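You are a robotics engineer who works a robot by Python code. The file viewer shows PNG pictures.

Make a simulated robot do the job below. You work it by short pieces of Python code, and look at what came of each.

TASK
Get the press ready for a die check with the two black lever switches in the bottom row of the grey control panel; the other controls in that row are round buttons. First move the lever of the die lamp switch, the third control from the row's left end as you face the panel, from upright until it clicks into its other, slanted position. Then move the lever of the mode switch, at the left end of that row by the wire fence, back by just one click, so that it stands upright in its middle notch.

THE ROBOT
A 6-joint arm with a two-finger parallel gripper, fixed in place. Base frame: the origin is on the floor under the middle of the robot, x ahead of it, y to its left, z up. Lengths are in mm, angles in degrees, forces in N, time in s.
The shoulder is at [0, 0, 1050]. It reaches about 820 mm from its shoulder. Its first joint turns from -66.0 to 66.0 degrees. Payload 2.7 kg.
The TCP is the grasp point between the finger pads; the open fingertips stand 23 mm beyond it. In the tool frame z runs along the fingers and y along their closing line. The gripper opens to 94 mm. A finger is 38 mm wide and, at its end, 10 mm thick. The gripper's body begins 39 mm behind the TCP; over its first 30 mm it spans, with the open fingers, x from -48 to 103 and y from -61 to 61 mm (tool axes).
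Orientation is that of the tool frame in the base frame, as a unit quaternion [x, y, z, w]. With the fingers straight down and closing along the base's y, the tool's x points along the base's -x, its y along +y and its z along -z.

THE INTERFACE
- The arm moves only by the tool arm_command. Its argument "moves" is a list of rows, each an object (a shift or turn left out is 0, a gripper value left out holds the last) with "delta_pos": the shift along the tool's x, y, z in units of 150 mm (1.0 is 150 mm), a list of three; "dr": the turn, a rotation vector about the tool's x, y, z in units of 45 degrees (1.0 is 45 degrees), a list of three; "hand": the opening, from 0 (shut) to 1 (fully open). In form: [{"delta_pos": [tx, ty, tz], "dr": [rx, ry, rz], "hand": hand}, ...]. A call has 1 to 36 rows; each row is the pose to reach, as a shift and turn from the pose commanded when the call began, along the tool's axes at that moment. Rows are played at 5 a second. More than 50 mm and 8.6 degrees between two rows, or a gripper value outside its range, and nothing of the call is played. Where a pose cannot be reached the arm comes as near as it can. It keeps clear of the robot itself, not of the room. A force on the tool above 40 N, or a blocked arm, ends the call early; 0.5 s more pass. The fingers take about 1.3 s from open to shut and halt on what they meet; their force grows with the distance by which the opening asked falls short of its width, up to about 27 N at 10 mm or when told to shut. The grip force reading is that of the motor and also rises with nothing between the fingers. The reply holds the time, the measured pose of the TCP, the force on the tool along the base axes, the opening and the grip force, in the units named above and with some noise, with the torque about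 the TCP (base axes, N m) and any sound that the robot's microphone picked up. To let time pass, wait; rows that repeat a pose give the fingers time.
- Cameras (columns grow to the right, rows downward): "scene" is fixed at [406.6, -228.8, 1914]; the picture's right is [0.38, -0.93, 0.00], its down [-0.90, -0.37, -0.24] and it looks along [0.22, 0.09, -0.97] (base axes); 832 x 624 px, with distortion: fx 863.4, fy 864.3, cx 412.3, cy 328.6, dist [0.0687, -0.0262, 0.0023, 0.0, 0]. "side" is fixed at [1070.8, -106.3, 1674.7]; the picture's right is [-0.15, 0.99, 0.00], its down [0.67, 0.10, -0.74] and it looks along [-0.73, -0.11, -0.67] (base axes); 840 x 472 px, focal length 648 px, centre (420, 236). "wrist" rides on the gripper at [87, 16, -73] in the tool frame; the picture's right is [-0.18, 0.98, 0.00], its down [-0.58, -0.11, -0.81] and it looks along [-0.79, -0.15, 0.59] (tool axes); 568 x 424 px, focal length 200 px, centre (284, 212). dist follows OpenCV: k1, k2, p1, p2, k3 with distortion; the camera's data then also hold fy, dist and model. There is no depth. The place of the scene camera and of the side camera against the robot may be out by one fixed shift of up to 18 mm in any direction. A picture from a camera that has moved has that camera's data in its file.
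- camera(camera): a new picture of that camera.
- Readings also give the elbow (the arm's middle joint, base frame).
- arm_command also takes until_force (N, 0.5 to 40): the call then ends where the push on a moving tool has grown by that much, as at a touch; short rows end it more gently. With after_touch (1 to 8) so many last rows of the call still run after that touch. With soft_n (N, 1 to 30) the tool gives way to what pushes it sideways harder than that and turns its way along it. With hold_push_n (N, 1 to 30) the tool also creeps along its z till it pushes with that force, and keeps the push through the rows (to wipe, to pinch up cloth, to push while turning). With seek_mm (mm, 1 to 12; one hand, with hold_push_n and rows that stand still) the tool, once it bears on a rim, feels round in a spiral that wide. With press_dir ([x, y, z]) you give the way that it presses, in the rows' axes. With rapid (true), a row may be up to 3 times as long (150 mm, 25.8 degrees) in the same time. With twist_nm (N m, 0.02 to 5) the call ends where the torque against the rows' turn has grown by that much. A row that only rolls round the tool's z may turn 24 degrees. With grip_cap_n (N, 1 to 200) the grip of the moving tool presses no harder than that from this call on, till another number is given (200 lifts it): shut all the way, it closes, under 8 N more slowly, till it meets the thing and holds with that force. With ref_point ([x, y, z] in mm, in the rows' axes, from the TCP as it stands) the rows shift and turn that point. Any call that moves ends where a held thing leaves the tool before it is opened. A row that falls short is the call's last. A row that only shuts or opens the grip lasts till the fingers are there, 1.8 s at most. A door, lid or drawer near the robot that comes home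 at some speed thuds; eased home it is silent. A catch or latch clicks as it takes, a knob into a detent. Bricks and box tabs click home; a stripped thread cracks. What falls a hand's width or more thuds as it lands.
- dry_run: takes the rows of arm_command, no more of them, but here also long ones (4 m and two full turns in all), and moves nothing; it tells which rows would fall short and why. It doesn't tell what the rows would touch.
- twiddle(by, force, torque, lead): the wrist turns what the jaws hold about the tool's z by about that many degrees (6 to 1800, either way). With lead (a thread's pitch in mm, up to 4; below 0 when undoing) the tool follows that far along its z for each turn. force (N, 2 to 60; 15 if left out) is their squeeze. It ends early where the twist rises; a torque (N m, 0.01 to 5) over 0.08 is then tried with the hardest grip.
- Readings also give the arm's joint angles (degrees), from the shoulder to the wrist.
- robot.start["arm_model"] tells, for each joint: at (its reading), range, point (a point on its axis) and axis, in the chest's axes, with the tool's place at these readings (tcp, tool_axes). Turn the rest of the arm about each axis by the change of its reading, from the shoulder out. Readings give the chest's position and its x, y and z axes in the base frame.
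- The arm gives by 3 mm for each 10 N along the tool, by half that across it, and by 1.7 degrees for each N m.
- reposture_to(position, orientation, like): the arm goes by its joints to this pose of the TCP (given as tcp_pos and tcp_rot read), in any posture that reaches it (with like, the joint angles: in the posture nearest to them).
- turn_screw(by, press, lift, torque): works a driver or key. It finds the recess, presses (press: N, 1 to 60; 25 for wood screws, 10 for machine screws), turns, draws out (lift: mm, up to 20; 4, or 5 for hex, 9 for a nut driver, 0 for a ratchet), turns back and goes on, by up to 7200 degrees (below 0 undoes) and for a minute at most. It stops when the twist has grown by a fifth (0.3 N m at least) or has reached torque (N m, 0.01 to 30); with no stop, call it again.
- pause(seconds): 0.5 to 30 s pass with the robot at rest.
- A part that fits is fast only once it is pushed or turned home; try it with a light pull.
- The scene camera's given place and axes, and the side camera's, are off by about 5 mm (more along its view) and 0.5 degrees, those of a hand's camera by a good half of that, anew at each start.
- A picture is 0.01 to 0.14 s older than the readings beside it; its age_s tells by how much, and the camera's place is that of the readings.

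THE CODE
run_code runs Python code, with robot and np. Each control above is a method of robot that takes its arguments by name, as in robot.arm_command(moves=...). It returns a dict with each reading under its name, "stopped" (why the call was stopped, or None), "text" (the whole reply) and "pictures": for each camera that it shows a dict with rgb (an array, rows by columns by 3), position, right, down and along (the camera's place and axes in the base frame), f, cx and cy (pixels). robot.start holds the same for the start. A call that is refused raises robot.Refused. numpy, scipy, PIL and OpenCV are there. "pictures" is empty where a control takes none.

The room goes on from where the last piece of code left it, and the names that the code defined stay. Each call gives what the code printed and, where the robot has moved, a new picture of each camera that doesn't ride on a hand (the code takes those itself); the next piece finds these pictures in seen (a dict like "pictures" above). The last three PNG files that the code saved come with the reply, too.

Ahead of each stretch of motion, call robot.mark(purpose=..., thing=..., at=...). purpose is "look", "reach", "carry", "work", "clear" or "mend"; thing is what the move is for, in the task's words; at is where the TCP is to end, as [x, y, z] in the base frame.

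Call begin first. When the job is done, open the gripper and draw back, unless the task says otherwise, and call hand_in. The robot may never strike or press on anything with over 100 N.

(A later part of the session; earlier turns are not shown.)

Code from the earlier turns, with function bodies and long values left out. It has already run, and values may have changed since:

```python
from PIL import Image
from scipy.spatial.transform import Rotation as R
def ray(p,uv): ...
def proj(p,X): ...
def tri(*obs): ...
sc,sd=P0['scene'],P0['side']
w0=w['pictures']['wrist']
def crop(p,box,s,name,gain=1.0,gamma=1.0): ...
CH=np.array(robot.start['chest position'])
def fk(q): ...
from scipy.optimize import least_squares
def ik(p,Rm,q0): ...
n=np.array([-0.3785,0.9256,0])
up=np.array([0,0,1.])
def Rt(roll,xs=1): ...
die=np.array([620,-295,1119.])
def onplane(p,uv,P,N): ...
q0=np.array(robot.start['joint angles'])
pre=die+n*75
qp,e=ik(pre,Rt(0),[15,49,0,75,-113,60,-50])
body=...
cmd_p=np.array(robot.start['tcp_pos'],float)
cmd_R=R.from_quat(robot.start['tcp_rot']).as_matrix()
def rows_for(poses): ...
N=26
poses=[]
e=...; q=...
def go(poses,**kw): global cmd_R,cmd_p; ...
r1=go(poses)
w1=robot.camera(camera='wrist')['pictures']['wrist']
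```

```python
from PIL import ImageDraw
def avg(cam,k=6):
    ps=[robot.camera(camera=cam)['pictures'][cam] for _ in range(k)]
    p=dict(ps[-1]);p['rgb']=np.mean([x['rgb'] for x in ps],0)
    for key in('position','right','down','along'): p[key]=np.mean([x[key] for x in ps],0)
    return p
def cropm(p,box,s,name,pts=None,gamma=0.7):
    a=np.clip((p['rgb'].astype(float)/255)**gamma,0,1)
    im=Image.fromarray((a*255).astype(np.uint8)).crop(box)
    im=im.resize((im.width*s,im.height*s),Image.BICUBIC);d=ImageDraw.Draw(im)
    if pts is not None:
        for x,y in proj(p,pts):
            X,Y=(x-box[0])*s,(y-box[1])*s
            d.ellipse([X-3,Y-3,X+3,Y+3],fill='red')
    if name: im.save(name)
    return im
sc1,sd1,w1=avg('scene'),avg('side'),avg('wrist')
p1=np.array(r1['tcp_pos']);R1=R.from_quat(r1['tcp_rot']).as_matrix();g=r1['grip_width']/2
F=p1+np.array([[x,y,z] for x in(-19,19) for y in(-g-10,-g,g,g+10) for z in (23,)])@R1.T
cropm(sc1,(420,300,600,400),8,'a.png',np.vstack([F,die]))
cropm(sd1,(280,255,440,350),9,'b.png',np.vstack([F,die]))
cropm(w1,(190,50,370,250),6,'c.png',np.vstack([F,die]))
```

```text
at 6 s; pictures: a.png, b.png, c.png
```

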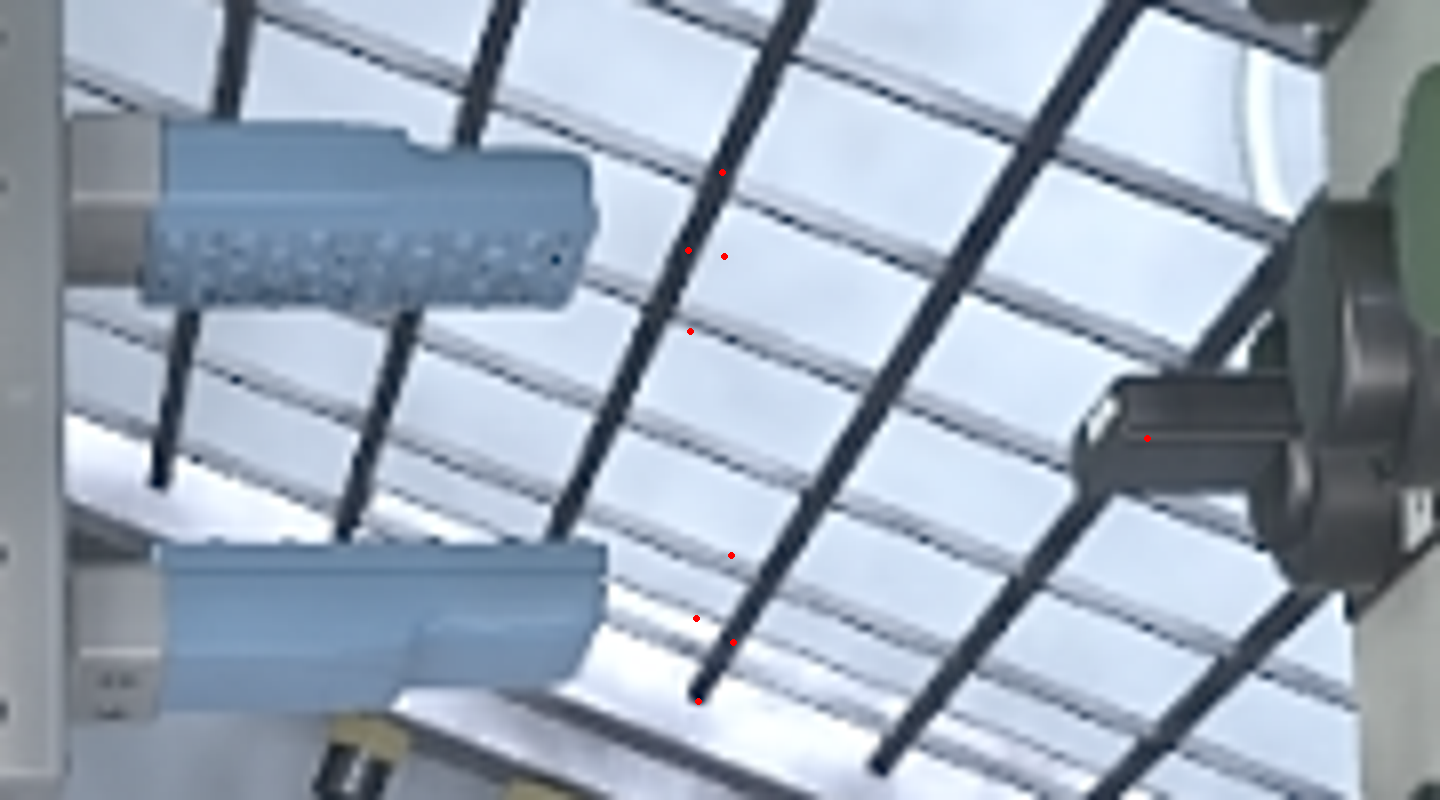

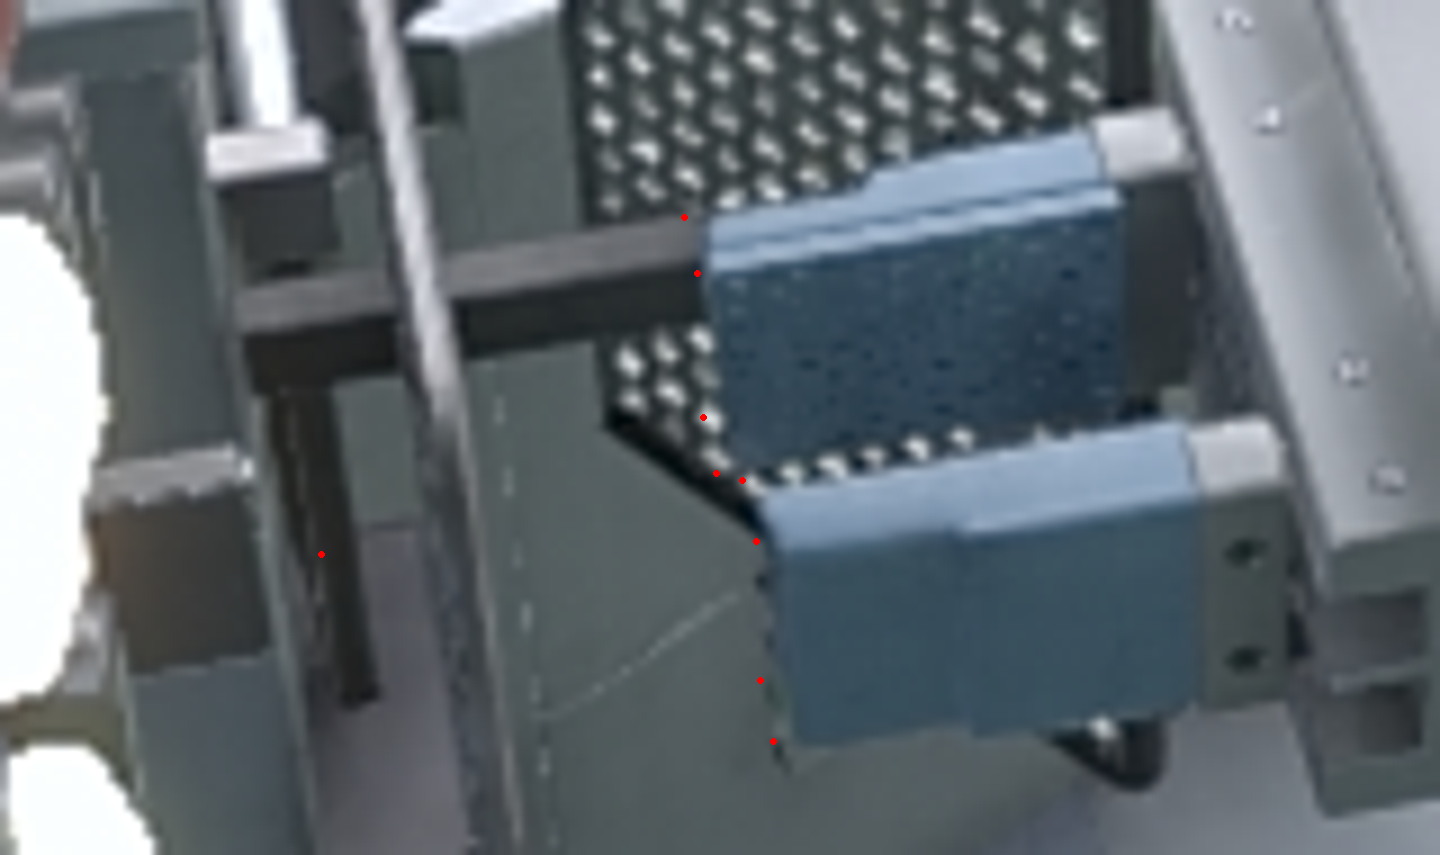

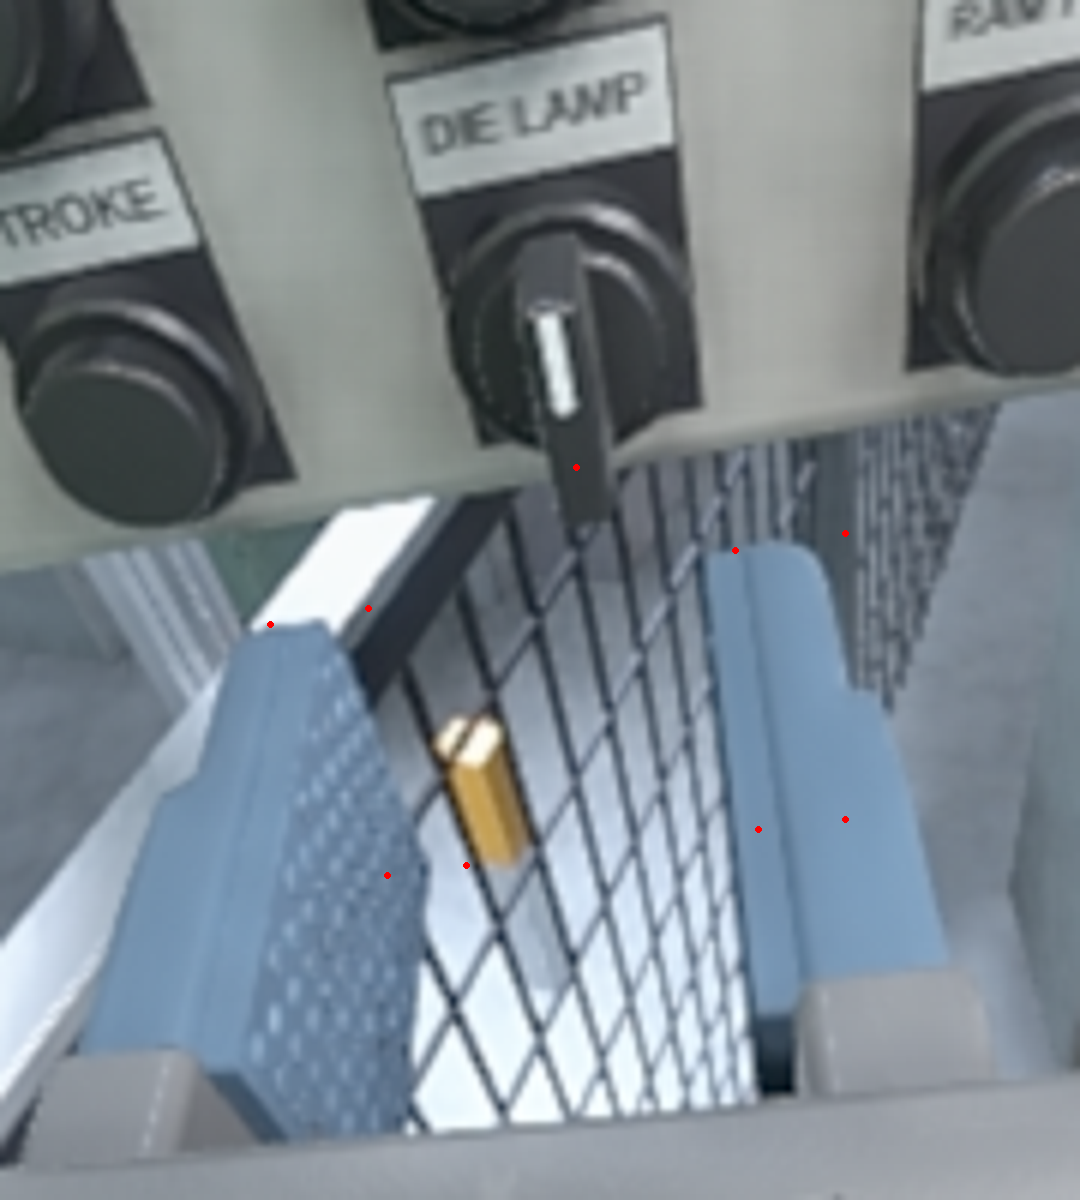

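```python
def sheet(ims,name):
    W=sum(i.width for i in ims);H=max(i.height for i in ims);S=Image.new('RGB',(W,H));x=0
    for i in ims: S.paste(i,(x,0));x+=i.width
    S.save(name)
sheet([cropm(sc1,(545,195,595,245),16,None,gamma=.55),cropm(sc1,(545,330,595,380),16,None,gamma=.55)],'a.png')
sheet([cropm(sd1,(282,402,332,452),16,None,gamma=.55),cropm(sd1,(275,292,325,342),16,None,gamma=.55)],'b.png')
sheet([cropm(w1,(110,90,190,170),10,None,gamma=.55),cropm(w1,(245,65,325,145),10,None,gamma=.55)],'c.png')
```

```text
at 6 s; pictures: a.png, b.png, c.png
```

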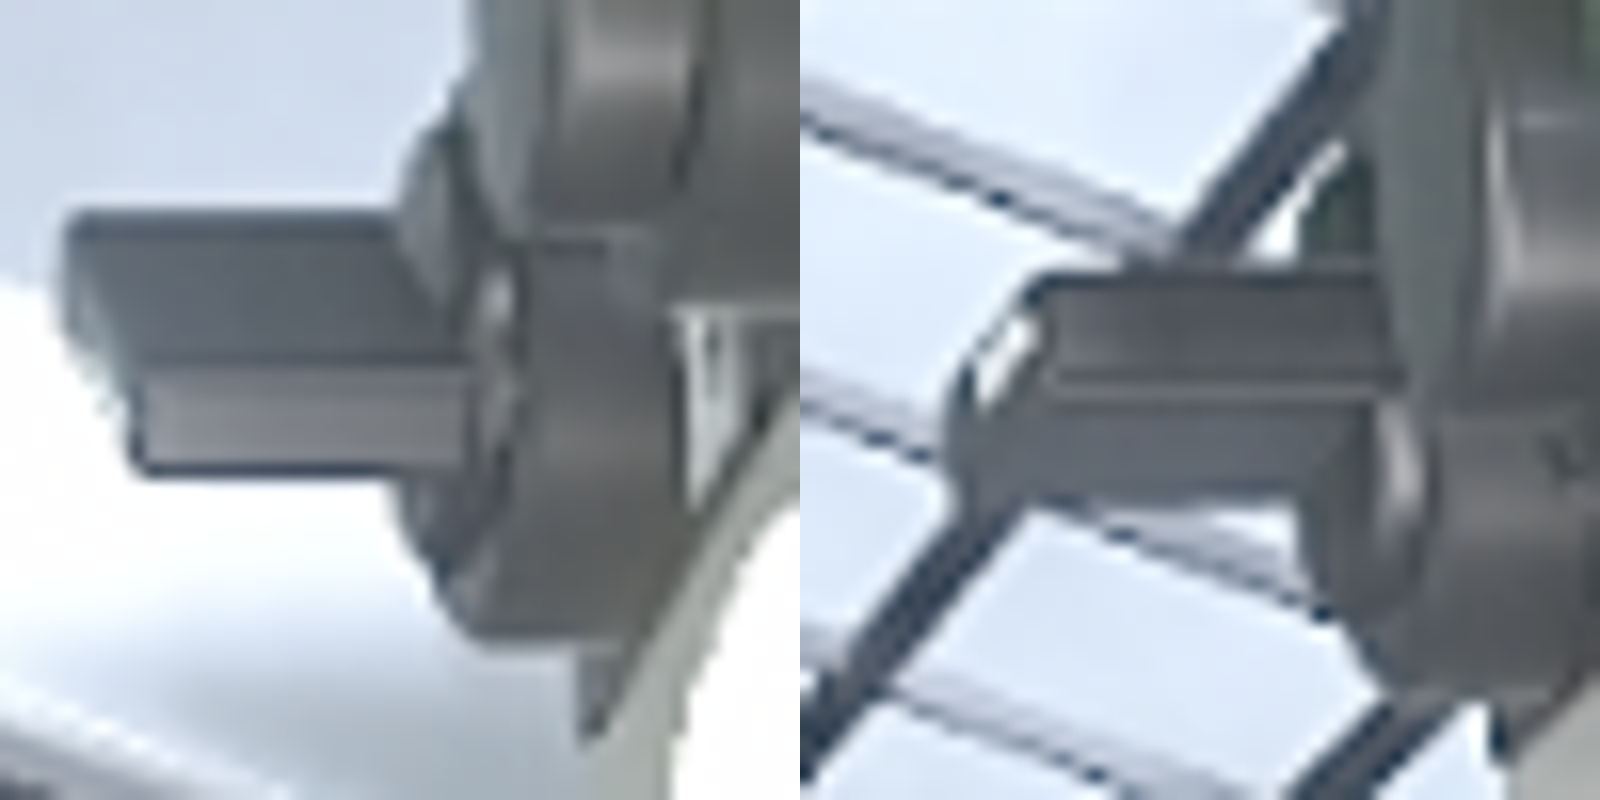

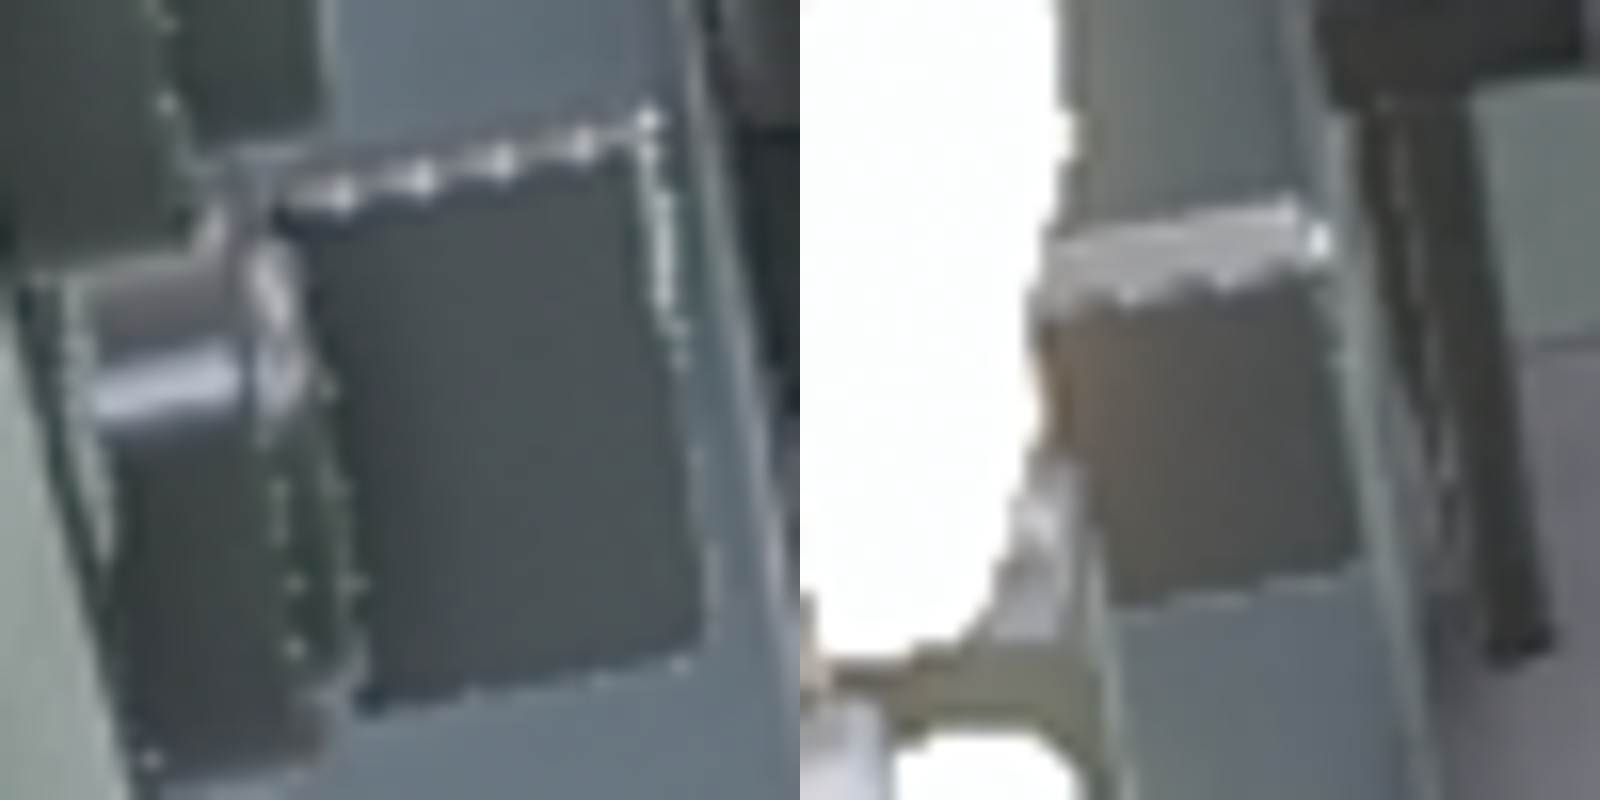

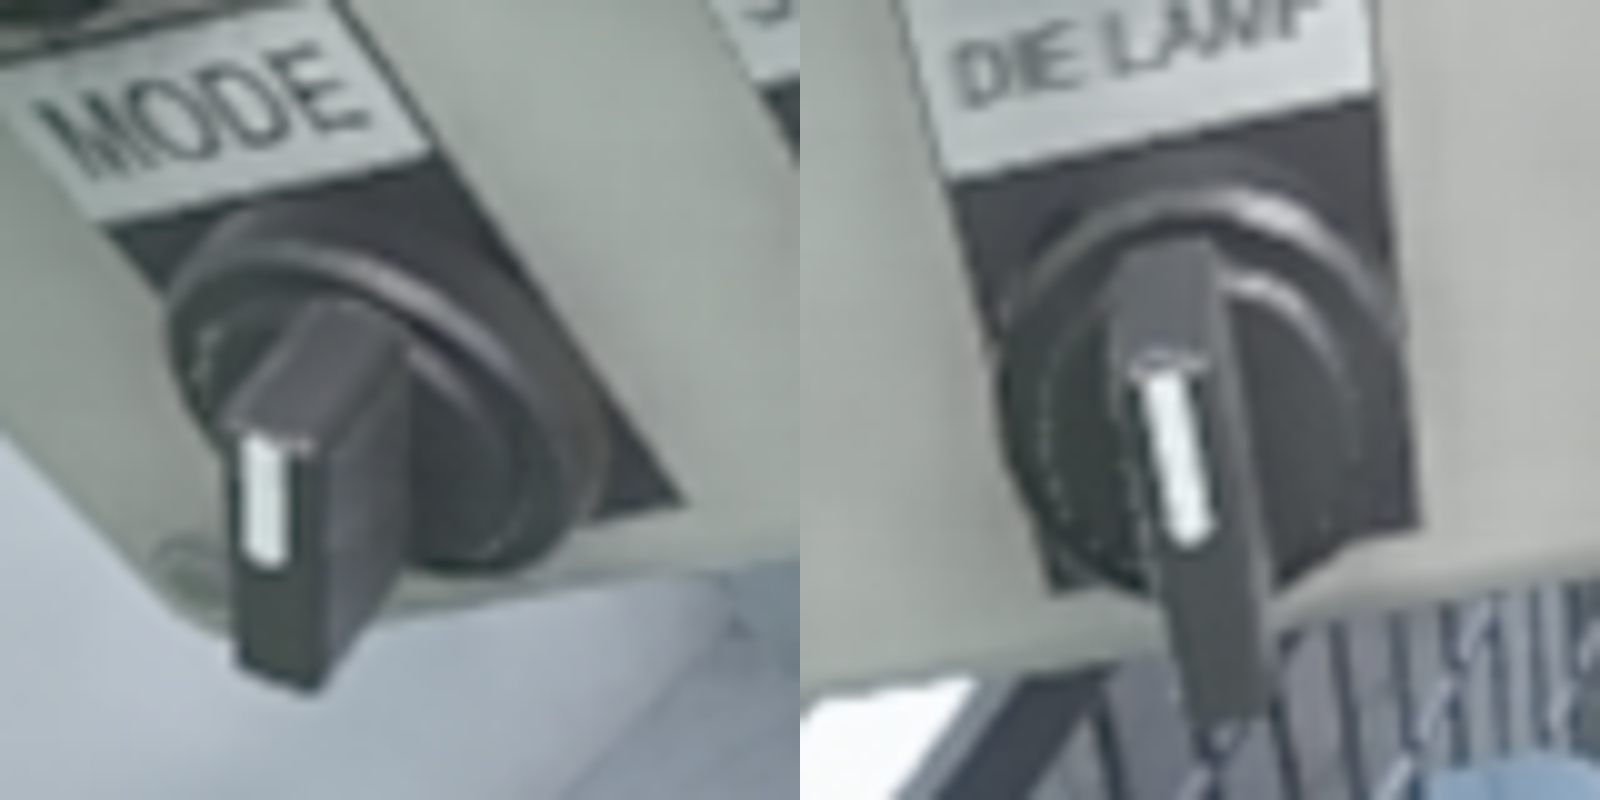

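```python
def adj(p,c):
    q=dict(p);A=np.stack([p['right'],p['down'],p['along']],1)
    q['position']=p['position']+A@c[:3];B=A@R.from_rotvec(np.radians(c[3:6])).as_matrix()
    q['right'],q['down'],q['along']=B.T
    return q
def px(box,s,x,y): return np.array([box[0]+x/s,box[1]+y/s])
LO=[(0,'m',1,-1,px((545,195),16,135,365)),(0,'m',1,1,px((545,195),16,130,478)),(0,'m',-1,-1,px((545,195),16,62,210)),
(0,'d',1,-1,px((545,330),16,235,272)),(0,'d',1,1,px((545,330),16,240,395)),(0,'d',-1,1,px((545,330),16,155,505)),
(1,'m',1,-1,px((282,402),16,650,135)),(1,'m',-1,-1,px((282,402),16,705,650)),
(1,'d',1,1,px((275,292),16,508,198)),(1,'d',1,-1,px((275,292),16,525,268)),(1,'d',-1,-1,px((275,292),16,562,570)),
(2,'m',1,-1,px((110,90),10,220,425)),(2,'m',1,1,px((110,90),10,315,447)),(2,'m',-1,1,px((110,90),10,320,700)),(2,'m',-1,-1,px((110,90),10,235,668)),
(2,'d',1,-1,px((245,65),10,312,368)),(2,'d',1,1,px((245,65),10,410,352)),(2,'d',-1,1,px((245,65),10,462,715)),(2,'d',-1,-1,px((245,65),10,385,728))]
PO=[(2,'d',0,1,px((245,65),10,622,525)),(0,'d',0,1,px((545,330),16,692,765)),(2,'m',0,1,px((110,90),10,690,505)),(0,'m',0,1,px((545,195),16,585,748)),(2,'d',0,-1,px((245,65),10,250,595)),
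(2,'d',1,-1,px((245,65),10,143,185)),(2,'d',1,1,px((245,65),10,582,95)),(2,'m',1,-1,px((110,90),10,100,230)),(2,'m',1,1,px((110,90),10,440,150))]
FO=[(0,1,-1,px((420,300),8,598,225)),(0,1,1,px((420,300),8,606,543)),(0,-1,-1,px((420,300),8,570,307)),
(1,1,1,px((280,255),9,708,273)),(1,1,-1,px((280,255),9,757,492)),
(2,1,-1,px((190,50),6,327,618)),(2,1,1,px((190,50),6,700,550)),(2,-1,-1,px((190,50),6,430,867))]
def unpack(x):
    cams=[adj(p,x[6*i:6*i+6]) for i,p in enumerate((sc1,sd1,w1))]
    D=x[18:21];yaw=np.radians(x[21]);uu=np.array([np.cos(yaw),np.sin(yaw),0]);nn=np.array([-uu[1],uu[0],0])
    return cams,D,D+uu*x[22],uu,nn
def res(x):
    cams,D,M,uu,nn=unpack(x);L,T,phm,phd,dep,pw,pb,pt,gg,fw,fz=x[23:34];o=[]
    for c,k,a,b,uv in LO:
        ph=np.radians(phm if k=='m' else phd);C=M if k=='m' else D
        X=C+a*L/2*(np.cos(ph)*up-np.sin(ph)*uu)+b*T/2*(-np.cos(ph)*uu-np.sin(ph)*up)
        o+=list((proj(cams[c],X)[0]-uv)/.6)
    for c,k,a,b,uv in PO:
        C=M if k=='m' else D
        X=C-nn*dep-b*uu*pw/2+up*(pt if a else pb)
        o+=list((proj(cams[c],X)[0]-uv)/.6)
    for c,a,b,uv in FO:
        o+=list((proj(cams[c],p1+R1@np.array([a*fw,b*gg,fz]))[0]-uv)/.7)
    o+=list(x[0:3]/12)+list(x[3:6]/.5)+list(x[6:9]/12)+list(x[9:12]/.5)+list(x[12:15]/3)+list(x[15:18]/.35)+[(gg-g)/1,(fw-19)/.7,(fz-23)/.3]
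    return np.array(o)
x0=np.r_[np.zeros(18),die,22.2,140,30,7,35,0,35,36,-18,20,g,19,23]
S=least_squares(res,x0);x=S.x
cov=np.linalg.inv(S.jac.T@S.jac);sg=np.sqrt(np.diag(cov))
print(x[:18].reshape(3,6));print(x[18:]);print(sg[18:]);print(np.sqrt(np.mean(S.fun**2)),np.abs(S.fun).max())
cams,D,M,uu,nn=unpack(x);print(D,M,nn,'die in tool',R1.T@(D-p1))
print('guard',tri((cams[0],(523,448)),(cams[2],(379,189))))
G=tri((cams[0],(523,448)),(cams[2],(379,189)))[0];print((G-D)@uu,(G-D)@nn,(G-D)[2])
```

```text
[[10.8   5.48 -3.39  0.25  0.24  0.28]
 [-6.3  -1.21 10.48 -0.11  0.28 -0.05]
 [ 3.88 -0.08 -1.74 -0.11 -0.11  0.05]]
[ 620.51 -303.69 1120.56   21.97  138.48   30.97    7.12   39.72    0.75
   32.29   37.51  -19.09   18.67   18.43   19.03   23.  ]
[0.47 0.73 0.62 0.28 1.38 0.47 0.28 0.72 0.72 0.53 0.55 0.54 0.39 0.27
 0.38 0.3 ]
0.5083602474102894 1.502393430377159
[ 620.51 -303.69 1120.56] [ 748.93 -251.89 1120.56] [-0.37  0.93  0.  ] die in tool [ 0.99  2.14 82.59]
guard (array([ 537.17, -309.63, 1050.57]), [np.float64(0.24831085506100345), np.float64(0.24831085506116066)])
-79.50912402574897 25.670618998938593 -69.99429211902589
at 6 s; pictures: none, as the robot has not moved
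```

```python
yaw=np.radians(22.1);u=np.array([np.cos(yaw),np.sin(yaw),0]);n=np.array([-u[1],u[0],0])
from scipy.spatial.transform import Slerp
def line(p,Rm,N,h0=None,h1=None):
    sl=Slerp([0,1],R.from_matrix([cmd_R,Rm]));o=[]
    for k in range(1,N+1):
        t=k/N;s=min(1,0.3*t+0.7*(3*t*t-2*t**3))
        o.append((cmd_p+(p-cmd_p)*s,sl(s).as_matrix(),None if h1 is None else h0+(h1-h0)*s))
    return o
gD=D+n*9.5
robot.mark(purpose='reach',thing='lever of the die lamp switch',at=gD.tolist())
r2=go(line(gD,Rt(0),8,0.36,0.24))
w2=avg('wrist',3);sc2=avg('scene',3);sd2=avg('side',3)
cropm(w2,(170,60,400,260),5,'a.png')
sheet([cropm(sc2,(510,310,610,400),8,None,gamma=.6),cropm(sd2,(265,270,365,360),8,None,gamma=.6)],'b.png')
```

```text
time_s: 7.9
tcp_pos: [617.3, -296.8, 1120.5]
tcp_rot: [0.587, -0.393, 0.586, 0.396]
wrist_force: [-1.2, -0.2, 0.0]
moment: [0.01, 0.0, 0.0]
grip_width: 22.4
finger_force: 0.1
joint angles: [15.9, 49.6, 0.0, 73.8, -113.2, 59.2, -50.3]
elbow: [250.9, -72.1, 1234.5]
joints allow a turn about the tool's z of: [220.0, -120.0]
chest position: [-0.5, 0.3, 1049.8]
chest axes: [[1.0, 0.0, 0.0], [0.0, 1.0, 0.0], [0.0, 0.0, 1.0]]
err [ 0.36 -1.91 -0.06] [-0.16  0.2   0.05]
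at 8 s; pictures: scene, side, a.png, b.png
```

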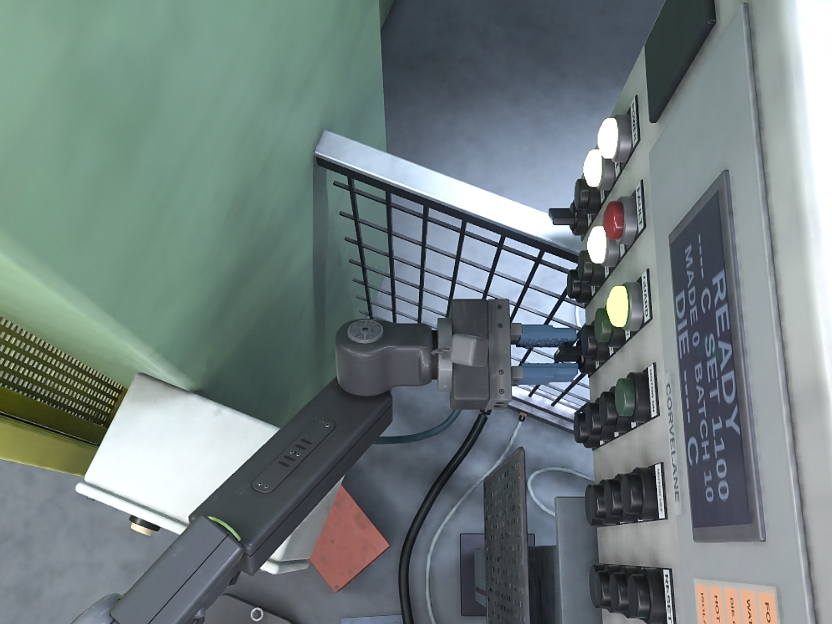

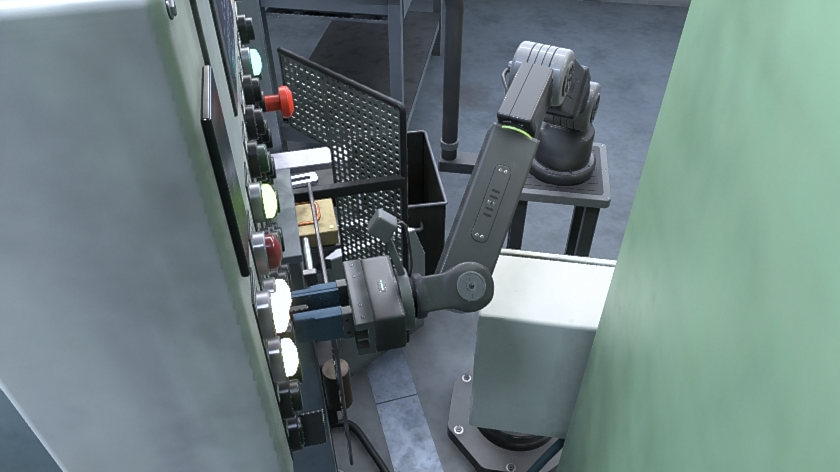

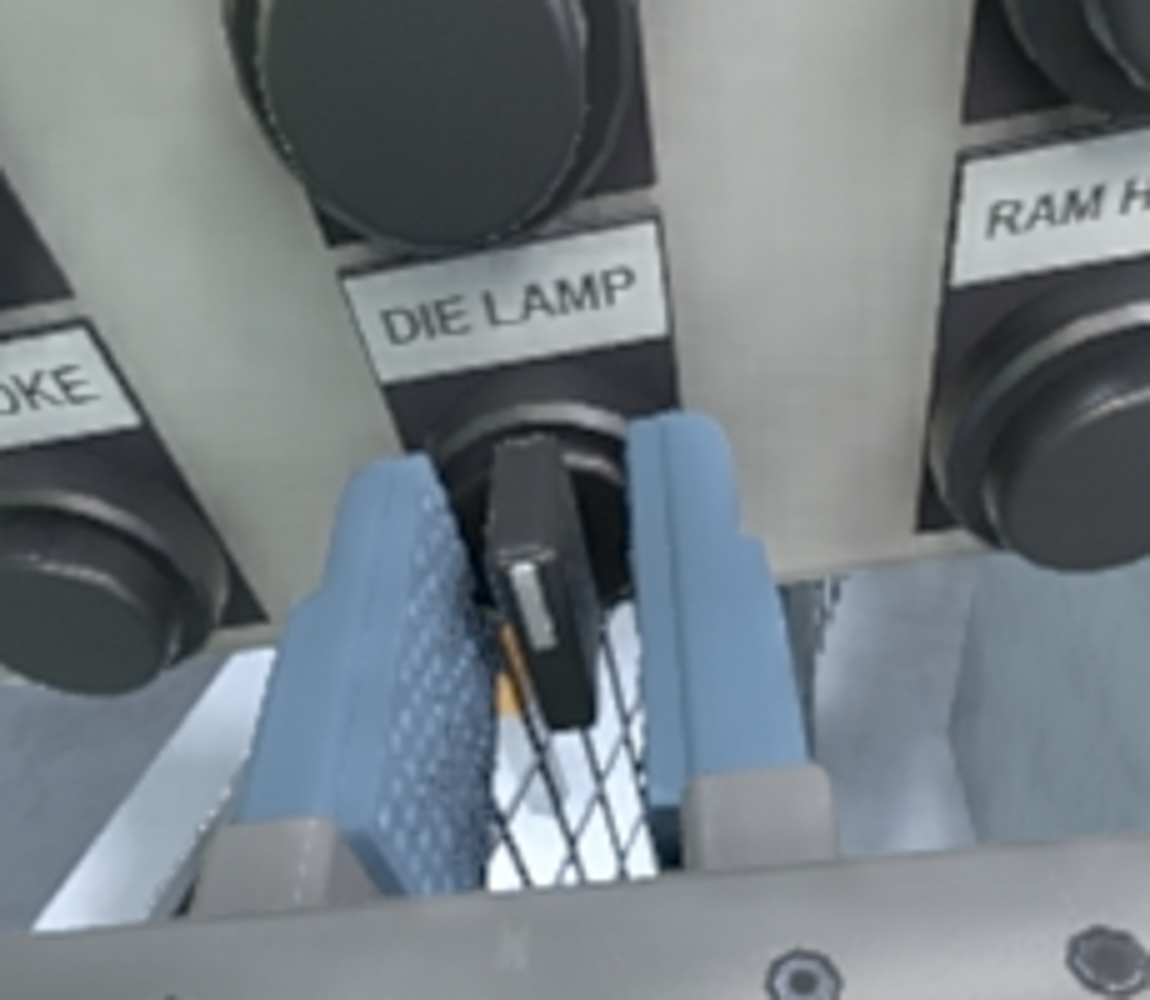

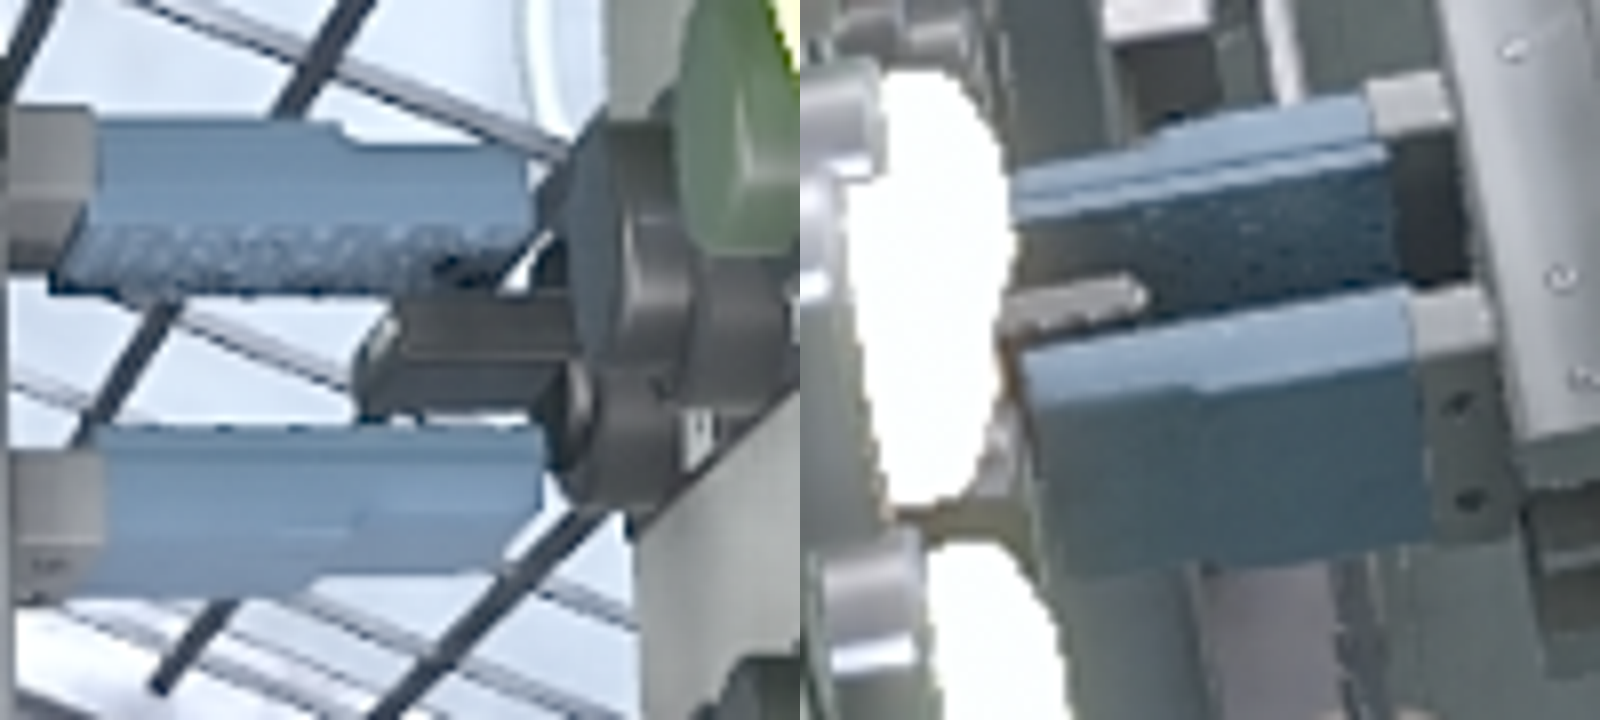

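```python
robot.mark(purpose='work',thing='lever of the die lamp switch',at=gD.tolist())
r3=go([(gD,Rt(0),0.0)],grip_cap_n=20)
if r3['stopped'] is None and 3<r3['grip_width']<10 and np.linalg.norm(r3['wrist_force'])<15:
    r4=go([(gD,Rt(a),0.0) for a in np.linspace(0,41,13)[1:]],twist_nm=0.5)
w3=avg('wrist',3)
cropm(w3,(120,20,450,280),4,'a.png')
```

```text
time_s: 8.9
tcp_pos: [617.1, -296.1, 1120.2]
tcp_rot: [0.586, -0.394, 0.587, 0.396]
wrist_force: [4.4, 0.3, 0.2]
mean force: [2.02, -0.14, -0.09]
moment: [0.0, -0.07, -0.04]
grip_width: 8.0
finger_force: 19.6
joint angles: [15.9, 49.6, 0.0, 73.7, -113.3, 59.1, -50.1]
elbow: [250.9, -72.1, 1234.5]
joints allow a turn about the tool's z of: [220.0, -120.0]
chest position: [-0.4, 0.3, 1049.8]
chest axes: [[1.0, 0.0, -0.0001], [0.0, 1.0, 0.0], [0.0001, 0.0, 1.0]]
err [ 0.16 -1.21 -0.36] [-0.18  0.02 -0.02]
time_s: 11.6
tcp_pos: [616.7, -296.3, 1120.0]
tcp_rot: [0.412, -0.574, 0.688, 0.167]
wrist_force: [3.7, -3.9, 0.4]
moment: [0.0, 0.03, -0.01]
grip_width: 8.0
finger_force: 19.5
joint angles: [15.9, 49.6, 0.0, 73.8, -113.3, 59.2, -9.4]
elbow: [250.9, -72.1, 1234.5]
joints allow a turn about the tool's z of: [180.0, -160.0]
chest position: [-0.4, 0.2, 1049.8]
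chest axes: [[1.0, 0.0, -0.0001], [0.0, 1.0, 0.0001], [0.0001, -0.0001, 1.0]]
err [-0.24 -1.41 -0.56] [-0.22  0.25 -0.07]
at 12 s; pictures: scene, side, a.png
```

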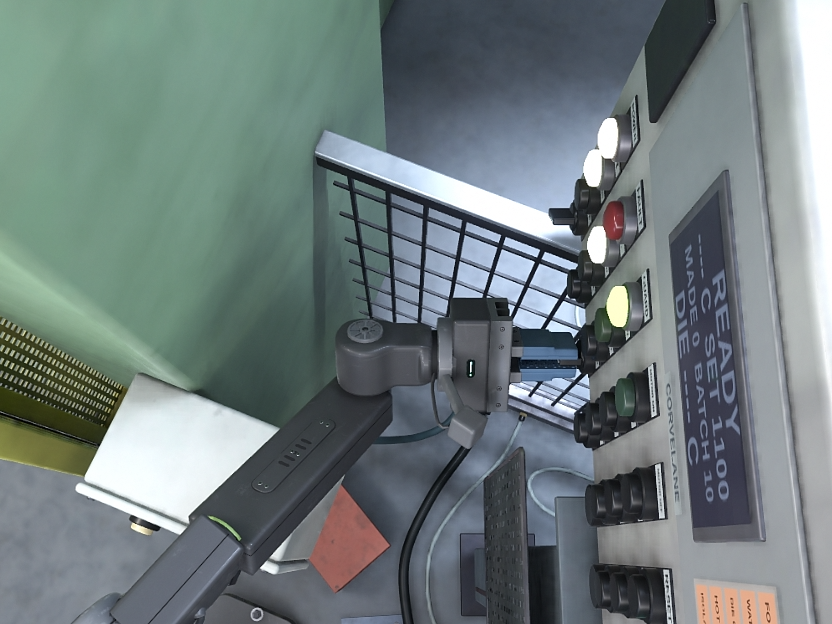

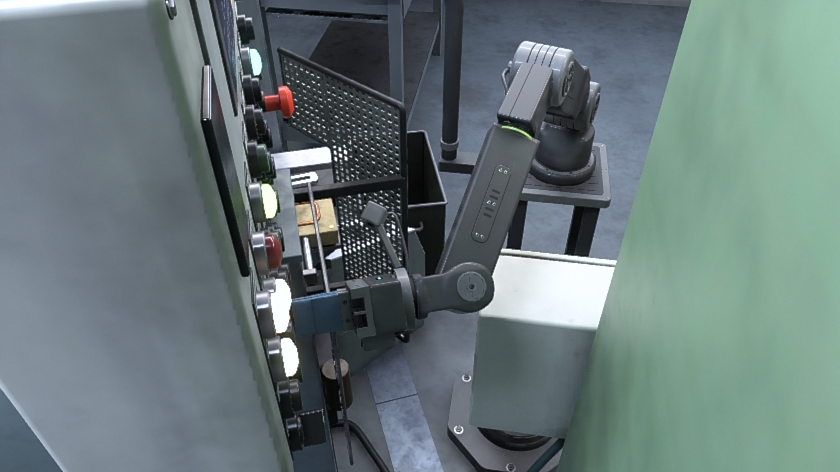

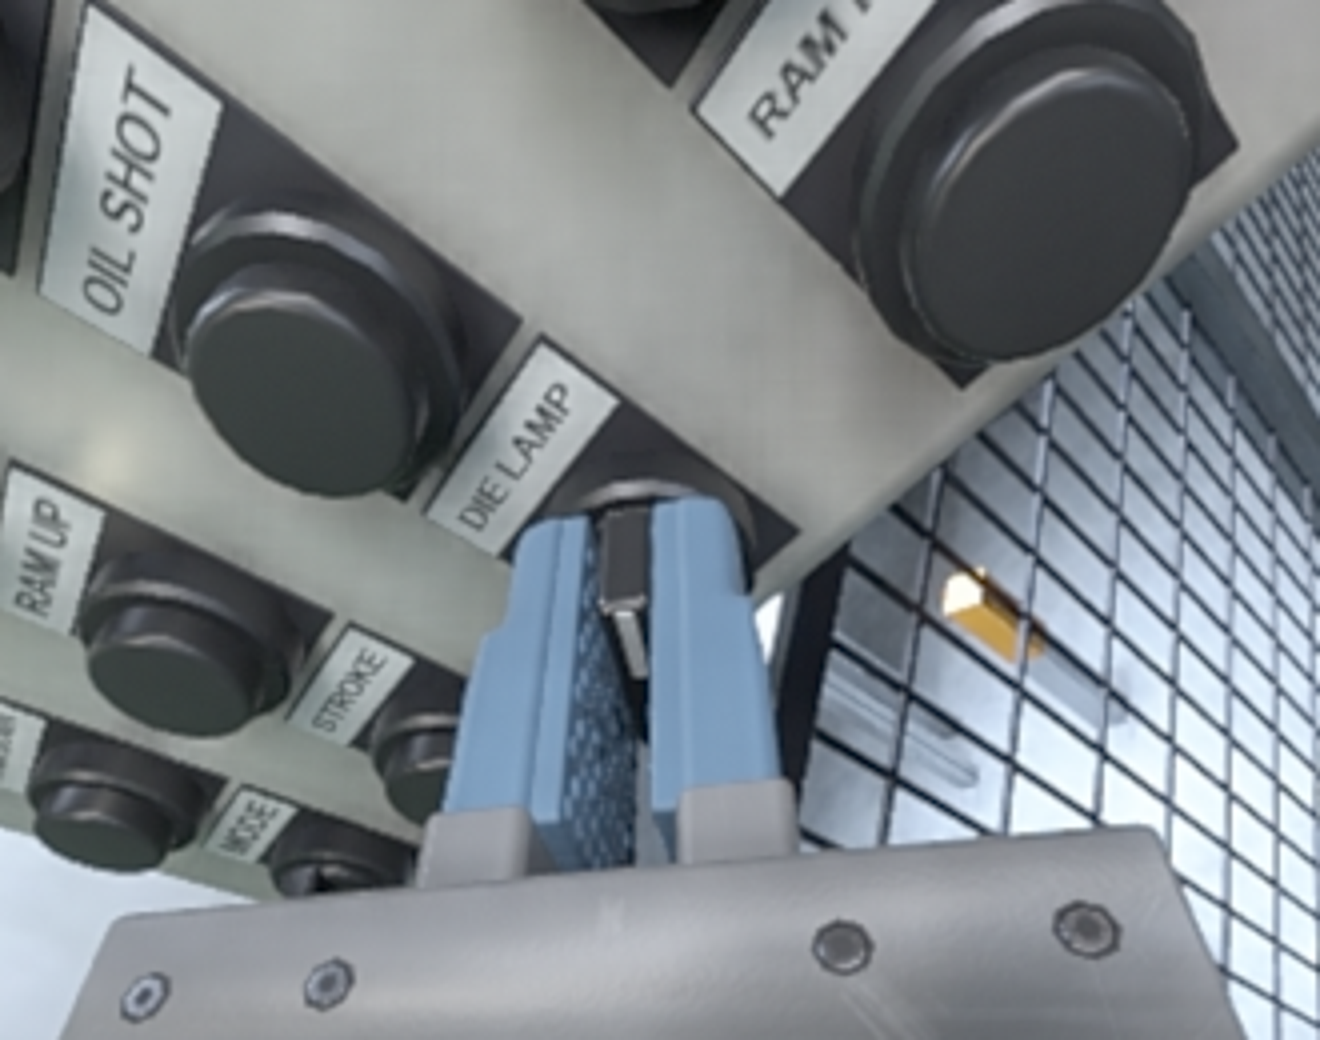

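```python
print({k:v for k,v in r4.items() if k not in('pictures','text')})
robot.mark(purpose='work',thing='lever of the die lamp switch',at=gD.tolist())
r5=go([(gD,Rt(a),0.0) for a in np.linspace(41,60,11)[1:]],twist_nm=0.2)
def roll_of(r): return (R.from_matrix(Rt(0).T)*R.from_quat(r['tcp_rot'])).as_rotvec(degrees=True)
print(roll_of(r5),np.array(r5['moment'])@-n)
w4=avg('wrist',3)
cropm(w4,(0,0,568,424),2,'a.png')
```

```text
{'stopped': None, 'time_s': 11.6, 'tcp_pos': [616.7, -296.3, 1120.0], 'tcp_rot': [0.412, -0.574, 0.688, 0.167], 'wrist_force': [3.7, -3.9, 0.4], 'moment': [0.0, 0.03, -0.01], 'grip_width': 8.0, 'finger_force': 19.5, 'joint angles': [15.9, 49.6, 0.0, 73.8, -113.3, 59.2, -9.4], 'elbow': [250.9, -72.1, 1234.5], "joints allow a turn about the tool's z of": [180.0, -160.0], 'chest position': [-0.4, 0.2, 1049.8], 'chest axes': [[1.0, 0.0, -0.0001], [0.0, 1.0, 0.0001], [0.0001, -0.0001, 1.0]]}
time_s: 13.9
tcp_pos: [617.3, -296.8, 1121.1]
tcp_rot: [0.31, -0.635, 0.706, 0.051]
wrist_force: [2.1, -2.8, -0.2]
moment: [-0.03, 0.03, 0.0]
grip_width: 8.0
finger_force: 19.1
joint angles: [15.9, 49.6, 0.0, 73.8, -113.2, 59.2, 9.9]
elbow: [250.9, -72.1, 1234.5]
joints allow a turn about the tool's z of: [160.0, -180.0]
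chest position: [-0.5, 0.2, 1049.8]
chest axes: [[1.0, 0.0, -0.0001], [0.0, 1.0, 0.0001], [0.0001, -0.0001, 1.0]]
heard: click
err [ 0.36 -1.91  0.54] [-0.15  0.11 -0.21]
[-0.14  0.2  59.85] -0.039082586820336086
at 14 s; pictures: scene, side, a.png
```

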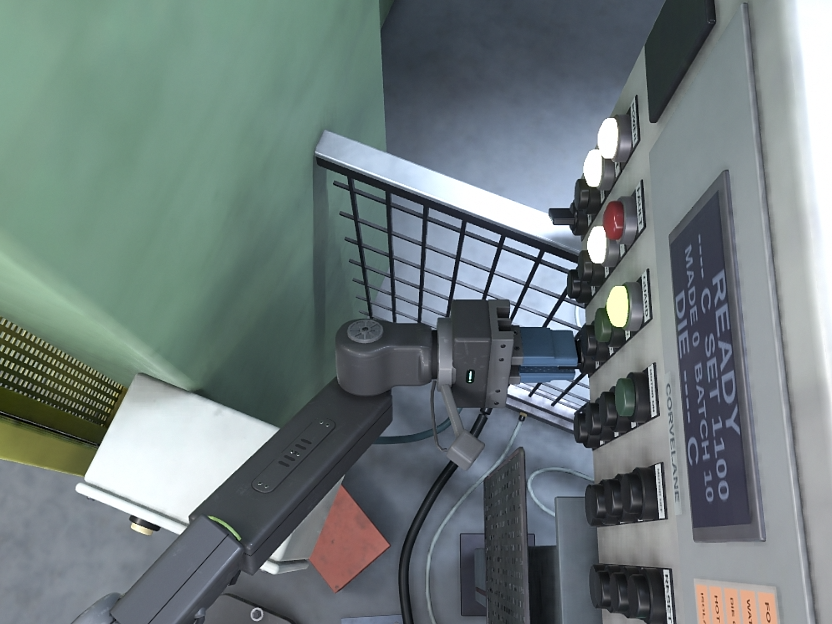

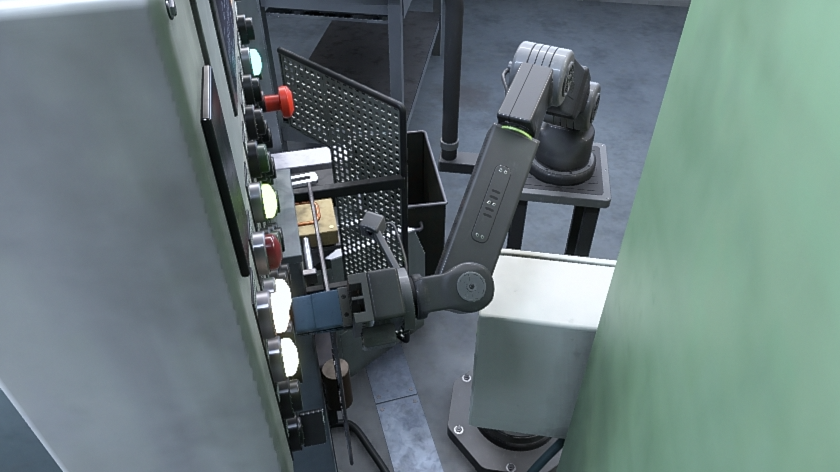

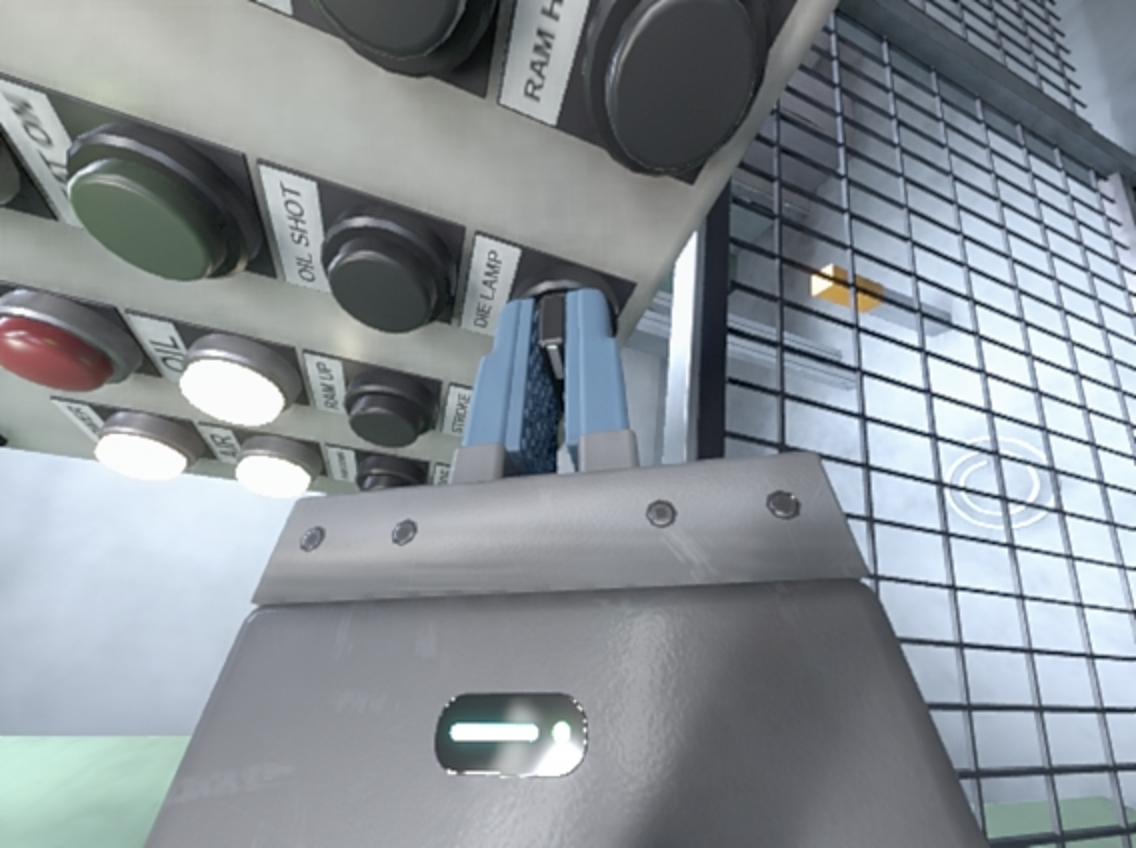

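```python
def modepose(phi,lx,ly,back=0,depth=12.0):
    Rl=Rt(0)@R.from_euler('x',lx,degrees=True).as_matrix()
    # centre the jaws between the two contacts: outer right edge of the blade, and left face at the fingertip's depth
    T=7.4;y=Rl[:,1];s=np.sin(np.radians(lx));c=np.cos(np.radians(lx))
    gap=(T*c+depth*s)/(1+s*s/2);dl=depth-gap/2*s
    tipc=M+u*T/2-n*dl+y*gap/2
    Rl=Rl@R.from_euler('y',ly,degrees=True).as_matrix()
    p=tipc-Rl[:,2]*(23+back)
    Q=R.from_rotvec(-n*np.radians(phi)).as_matrix()
    return M+Q@(p-M),Q@Rl
print(modepose(0,17,0)[1][:,2]@u)
qc=np.array(r5['joint angles']);print(fk(qc)[0],r5['tcp_pos'])
for lx,ly in [(14,-6),(16,-6),(17,-7),(18,-7),(20,-7),(20,0),(22,0)]:
    print(lx,ly)
    for phi in(40,20,0):
        p,Rm=modepose(phi,lx,ly);q,e=ik(p,Rm,qc);W=fk(q)[2][5]
        print('   ',phi,q,round(e,2),W,round(np.linalg.norm(W-CH),1))
print('box top',tri((cams[0],(328,448)),(cams[1],(480,315))),tri((cams[0],(283,571)),(cams[1],(486,248))))
print('fence top',onplane(cams[0],(320,145),[0,53,0],[0,1,0]))
```

```text
0.2923717047227369
[ 616.52 -296.72 1120.41] [617.3, -296.8, 1121.1]
14 -6
    40 [  10.98   76.1     0.     25.89 -108.63   45.11  -29.64] 0.0 [ 636.47 -107.42 1105.34] 648.4
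    20 [  10.51   74.08    0.     27.01 -100.7    43.13  -55.27] 0.0 [ 634.43 -108.25 1123.31] 648.3
    0 [  9.4   76.94   0.    18.6  -87.3   43.82 -88.05] 3.15 [ 634.47 -107.04 1140.15] 650.3
16 -6
    40 [  11.77   73.25    0.     31.92 -114.59   44.66  -23.48] 0.0 [ 632.43 -110.95 1101.09] 644.7
    20 [  11.38   70.58    0.     34.05 -106.71   41.57  -48.73] 0.0 [ 629.33 -112.21 1121.05] 643.8
    0 [ 10.    73.75   0.    24.73 -90.5   41.63 -83.96] 0.0 [ 632.74 -110.82 1140.94] 649.3
17 -7
    40 [  12.28   71.27    0.     35.52 -117.24   43.63  -20.62] 0.0 [ 628.68 -113.91 1101.65] 641.6
    20 [  11.79   68.9     0.     36.88 -108.11   40.13  -47.07] 0.0 [ 626.01 -114.99 1123.14] 641.2
    0 [ 10.28  71.57   0.    28.41 -90.94  40.26 -82.8 ] 0.0 [ 630.31 -113.25 1144.32] 647.9
18 -7
    40 [  12.65   70.59    0.     37.05 -119.67   43.4   -18.43] 0.0 [ 626.76 -115.79 1099.56] 639.8
    20 [  12.2    67.93    0.     38.84 -110.58   39.38  -44.7 ] 0.0 [ 623.57 -117.08 1122.03] 639.1
    0 [ 10.7   69.66   0.    32.12 -93.44  38.93 -79.9 ] 0.0 [ 627.69 -115.41 1144.32] 645.7
20 -7
    40 [  13.37   69.51    0.     39.54 -124.34   43.01  -14.37] 0.0 [ 623.03 -119.67 1095.44] 636.6
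    20 [  13.01   66.34    0.     42.04 -115.4    37.95  -40.26] 0.0 [ 618.8  -121.39 1119.84] 635.0
    0 [ 11.5   67.     0.    37.21 -97.54  36.46 -75.52] 0.0 [ 622.57 -119.86 1144.32] 641.6
20 0
    40 [  12.37   78.25    0.     25.79 -122.22   47.77  -19.02] 0.0 [ 636.31 -112.8  1076.91] 647.3
    20 [  12.94   70.22    0.     38.02 -121.79   43.47  -35.49] 0.0 [ 625.39 -117.24 1097.34] 638.6
    0 [  12.56   67.26    0.     40.28 -113.03   38.94  -61.35] 0.0 [ 621.59 -118.78 1120.56] 637.3
22 0
    40 [  13.1    76.15    0.     30.25 -127.12   47.96  -14.13] 0.0 [ 632.71 -116.9  1072.82] 644.4
    20 [  13.71   68.76    0.     40.9  -126.19   42.56  -31.38] 0.0 [ 620.76 -121.75 1095.16] 634.8
    0 [  13.34   65.6     0.     43.24 -116.84   37.1   -57.6 ] 0.0 [ 616.61 -123.44 1120.56] 633.4
box top (array([ 468.96, -119.24,  980.52]), [np.float64(1.060136842649309), np.float64(1.0601368426493136)]) (array([ 335.69, -123.96,  982.43]), [np.float64(3.6121392466227134), np.float64(3.612139246622709)])
fence top [826.65  53.   897.03]
at 14 s; pictures: none, as the robot has not moved
```

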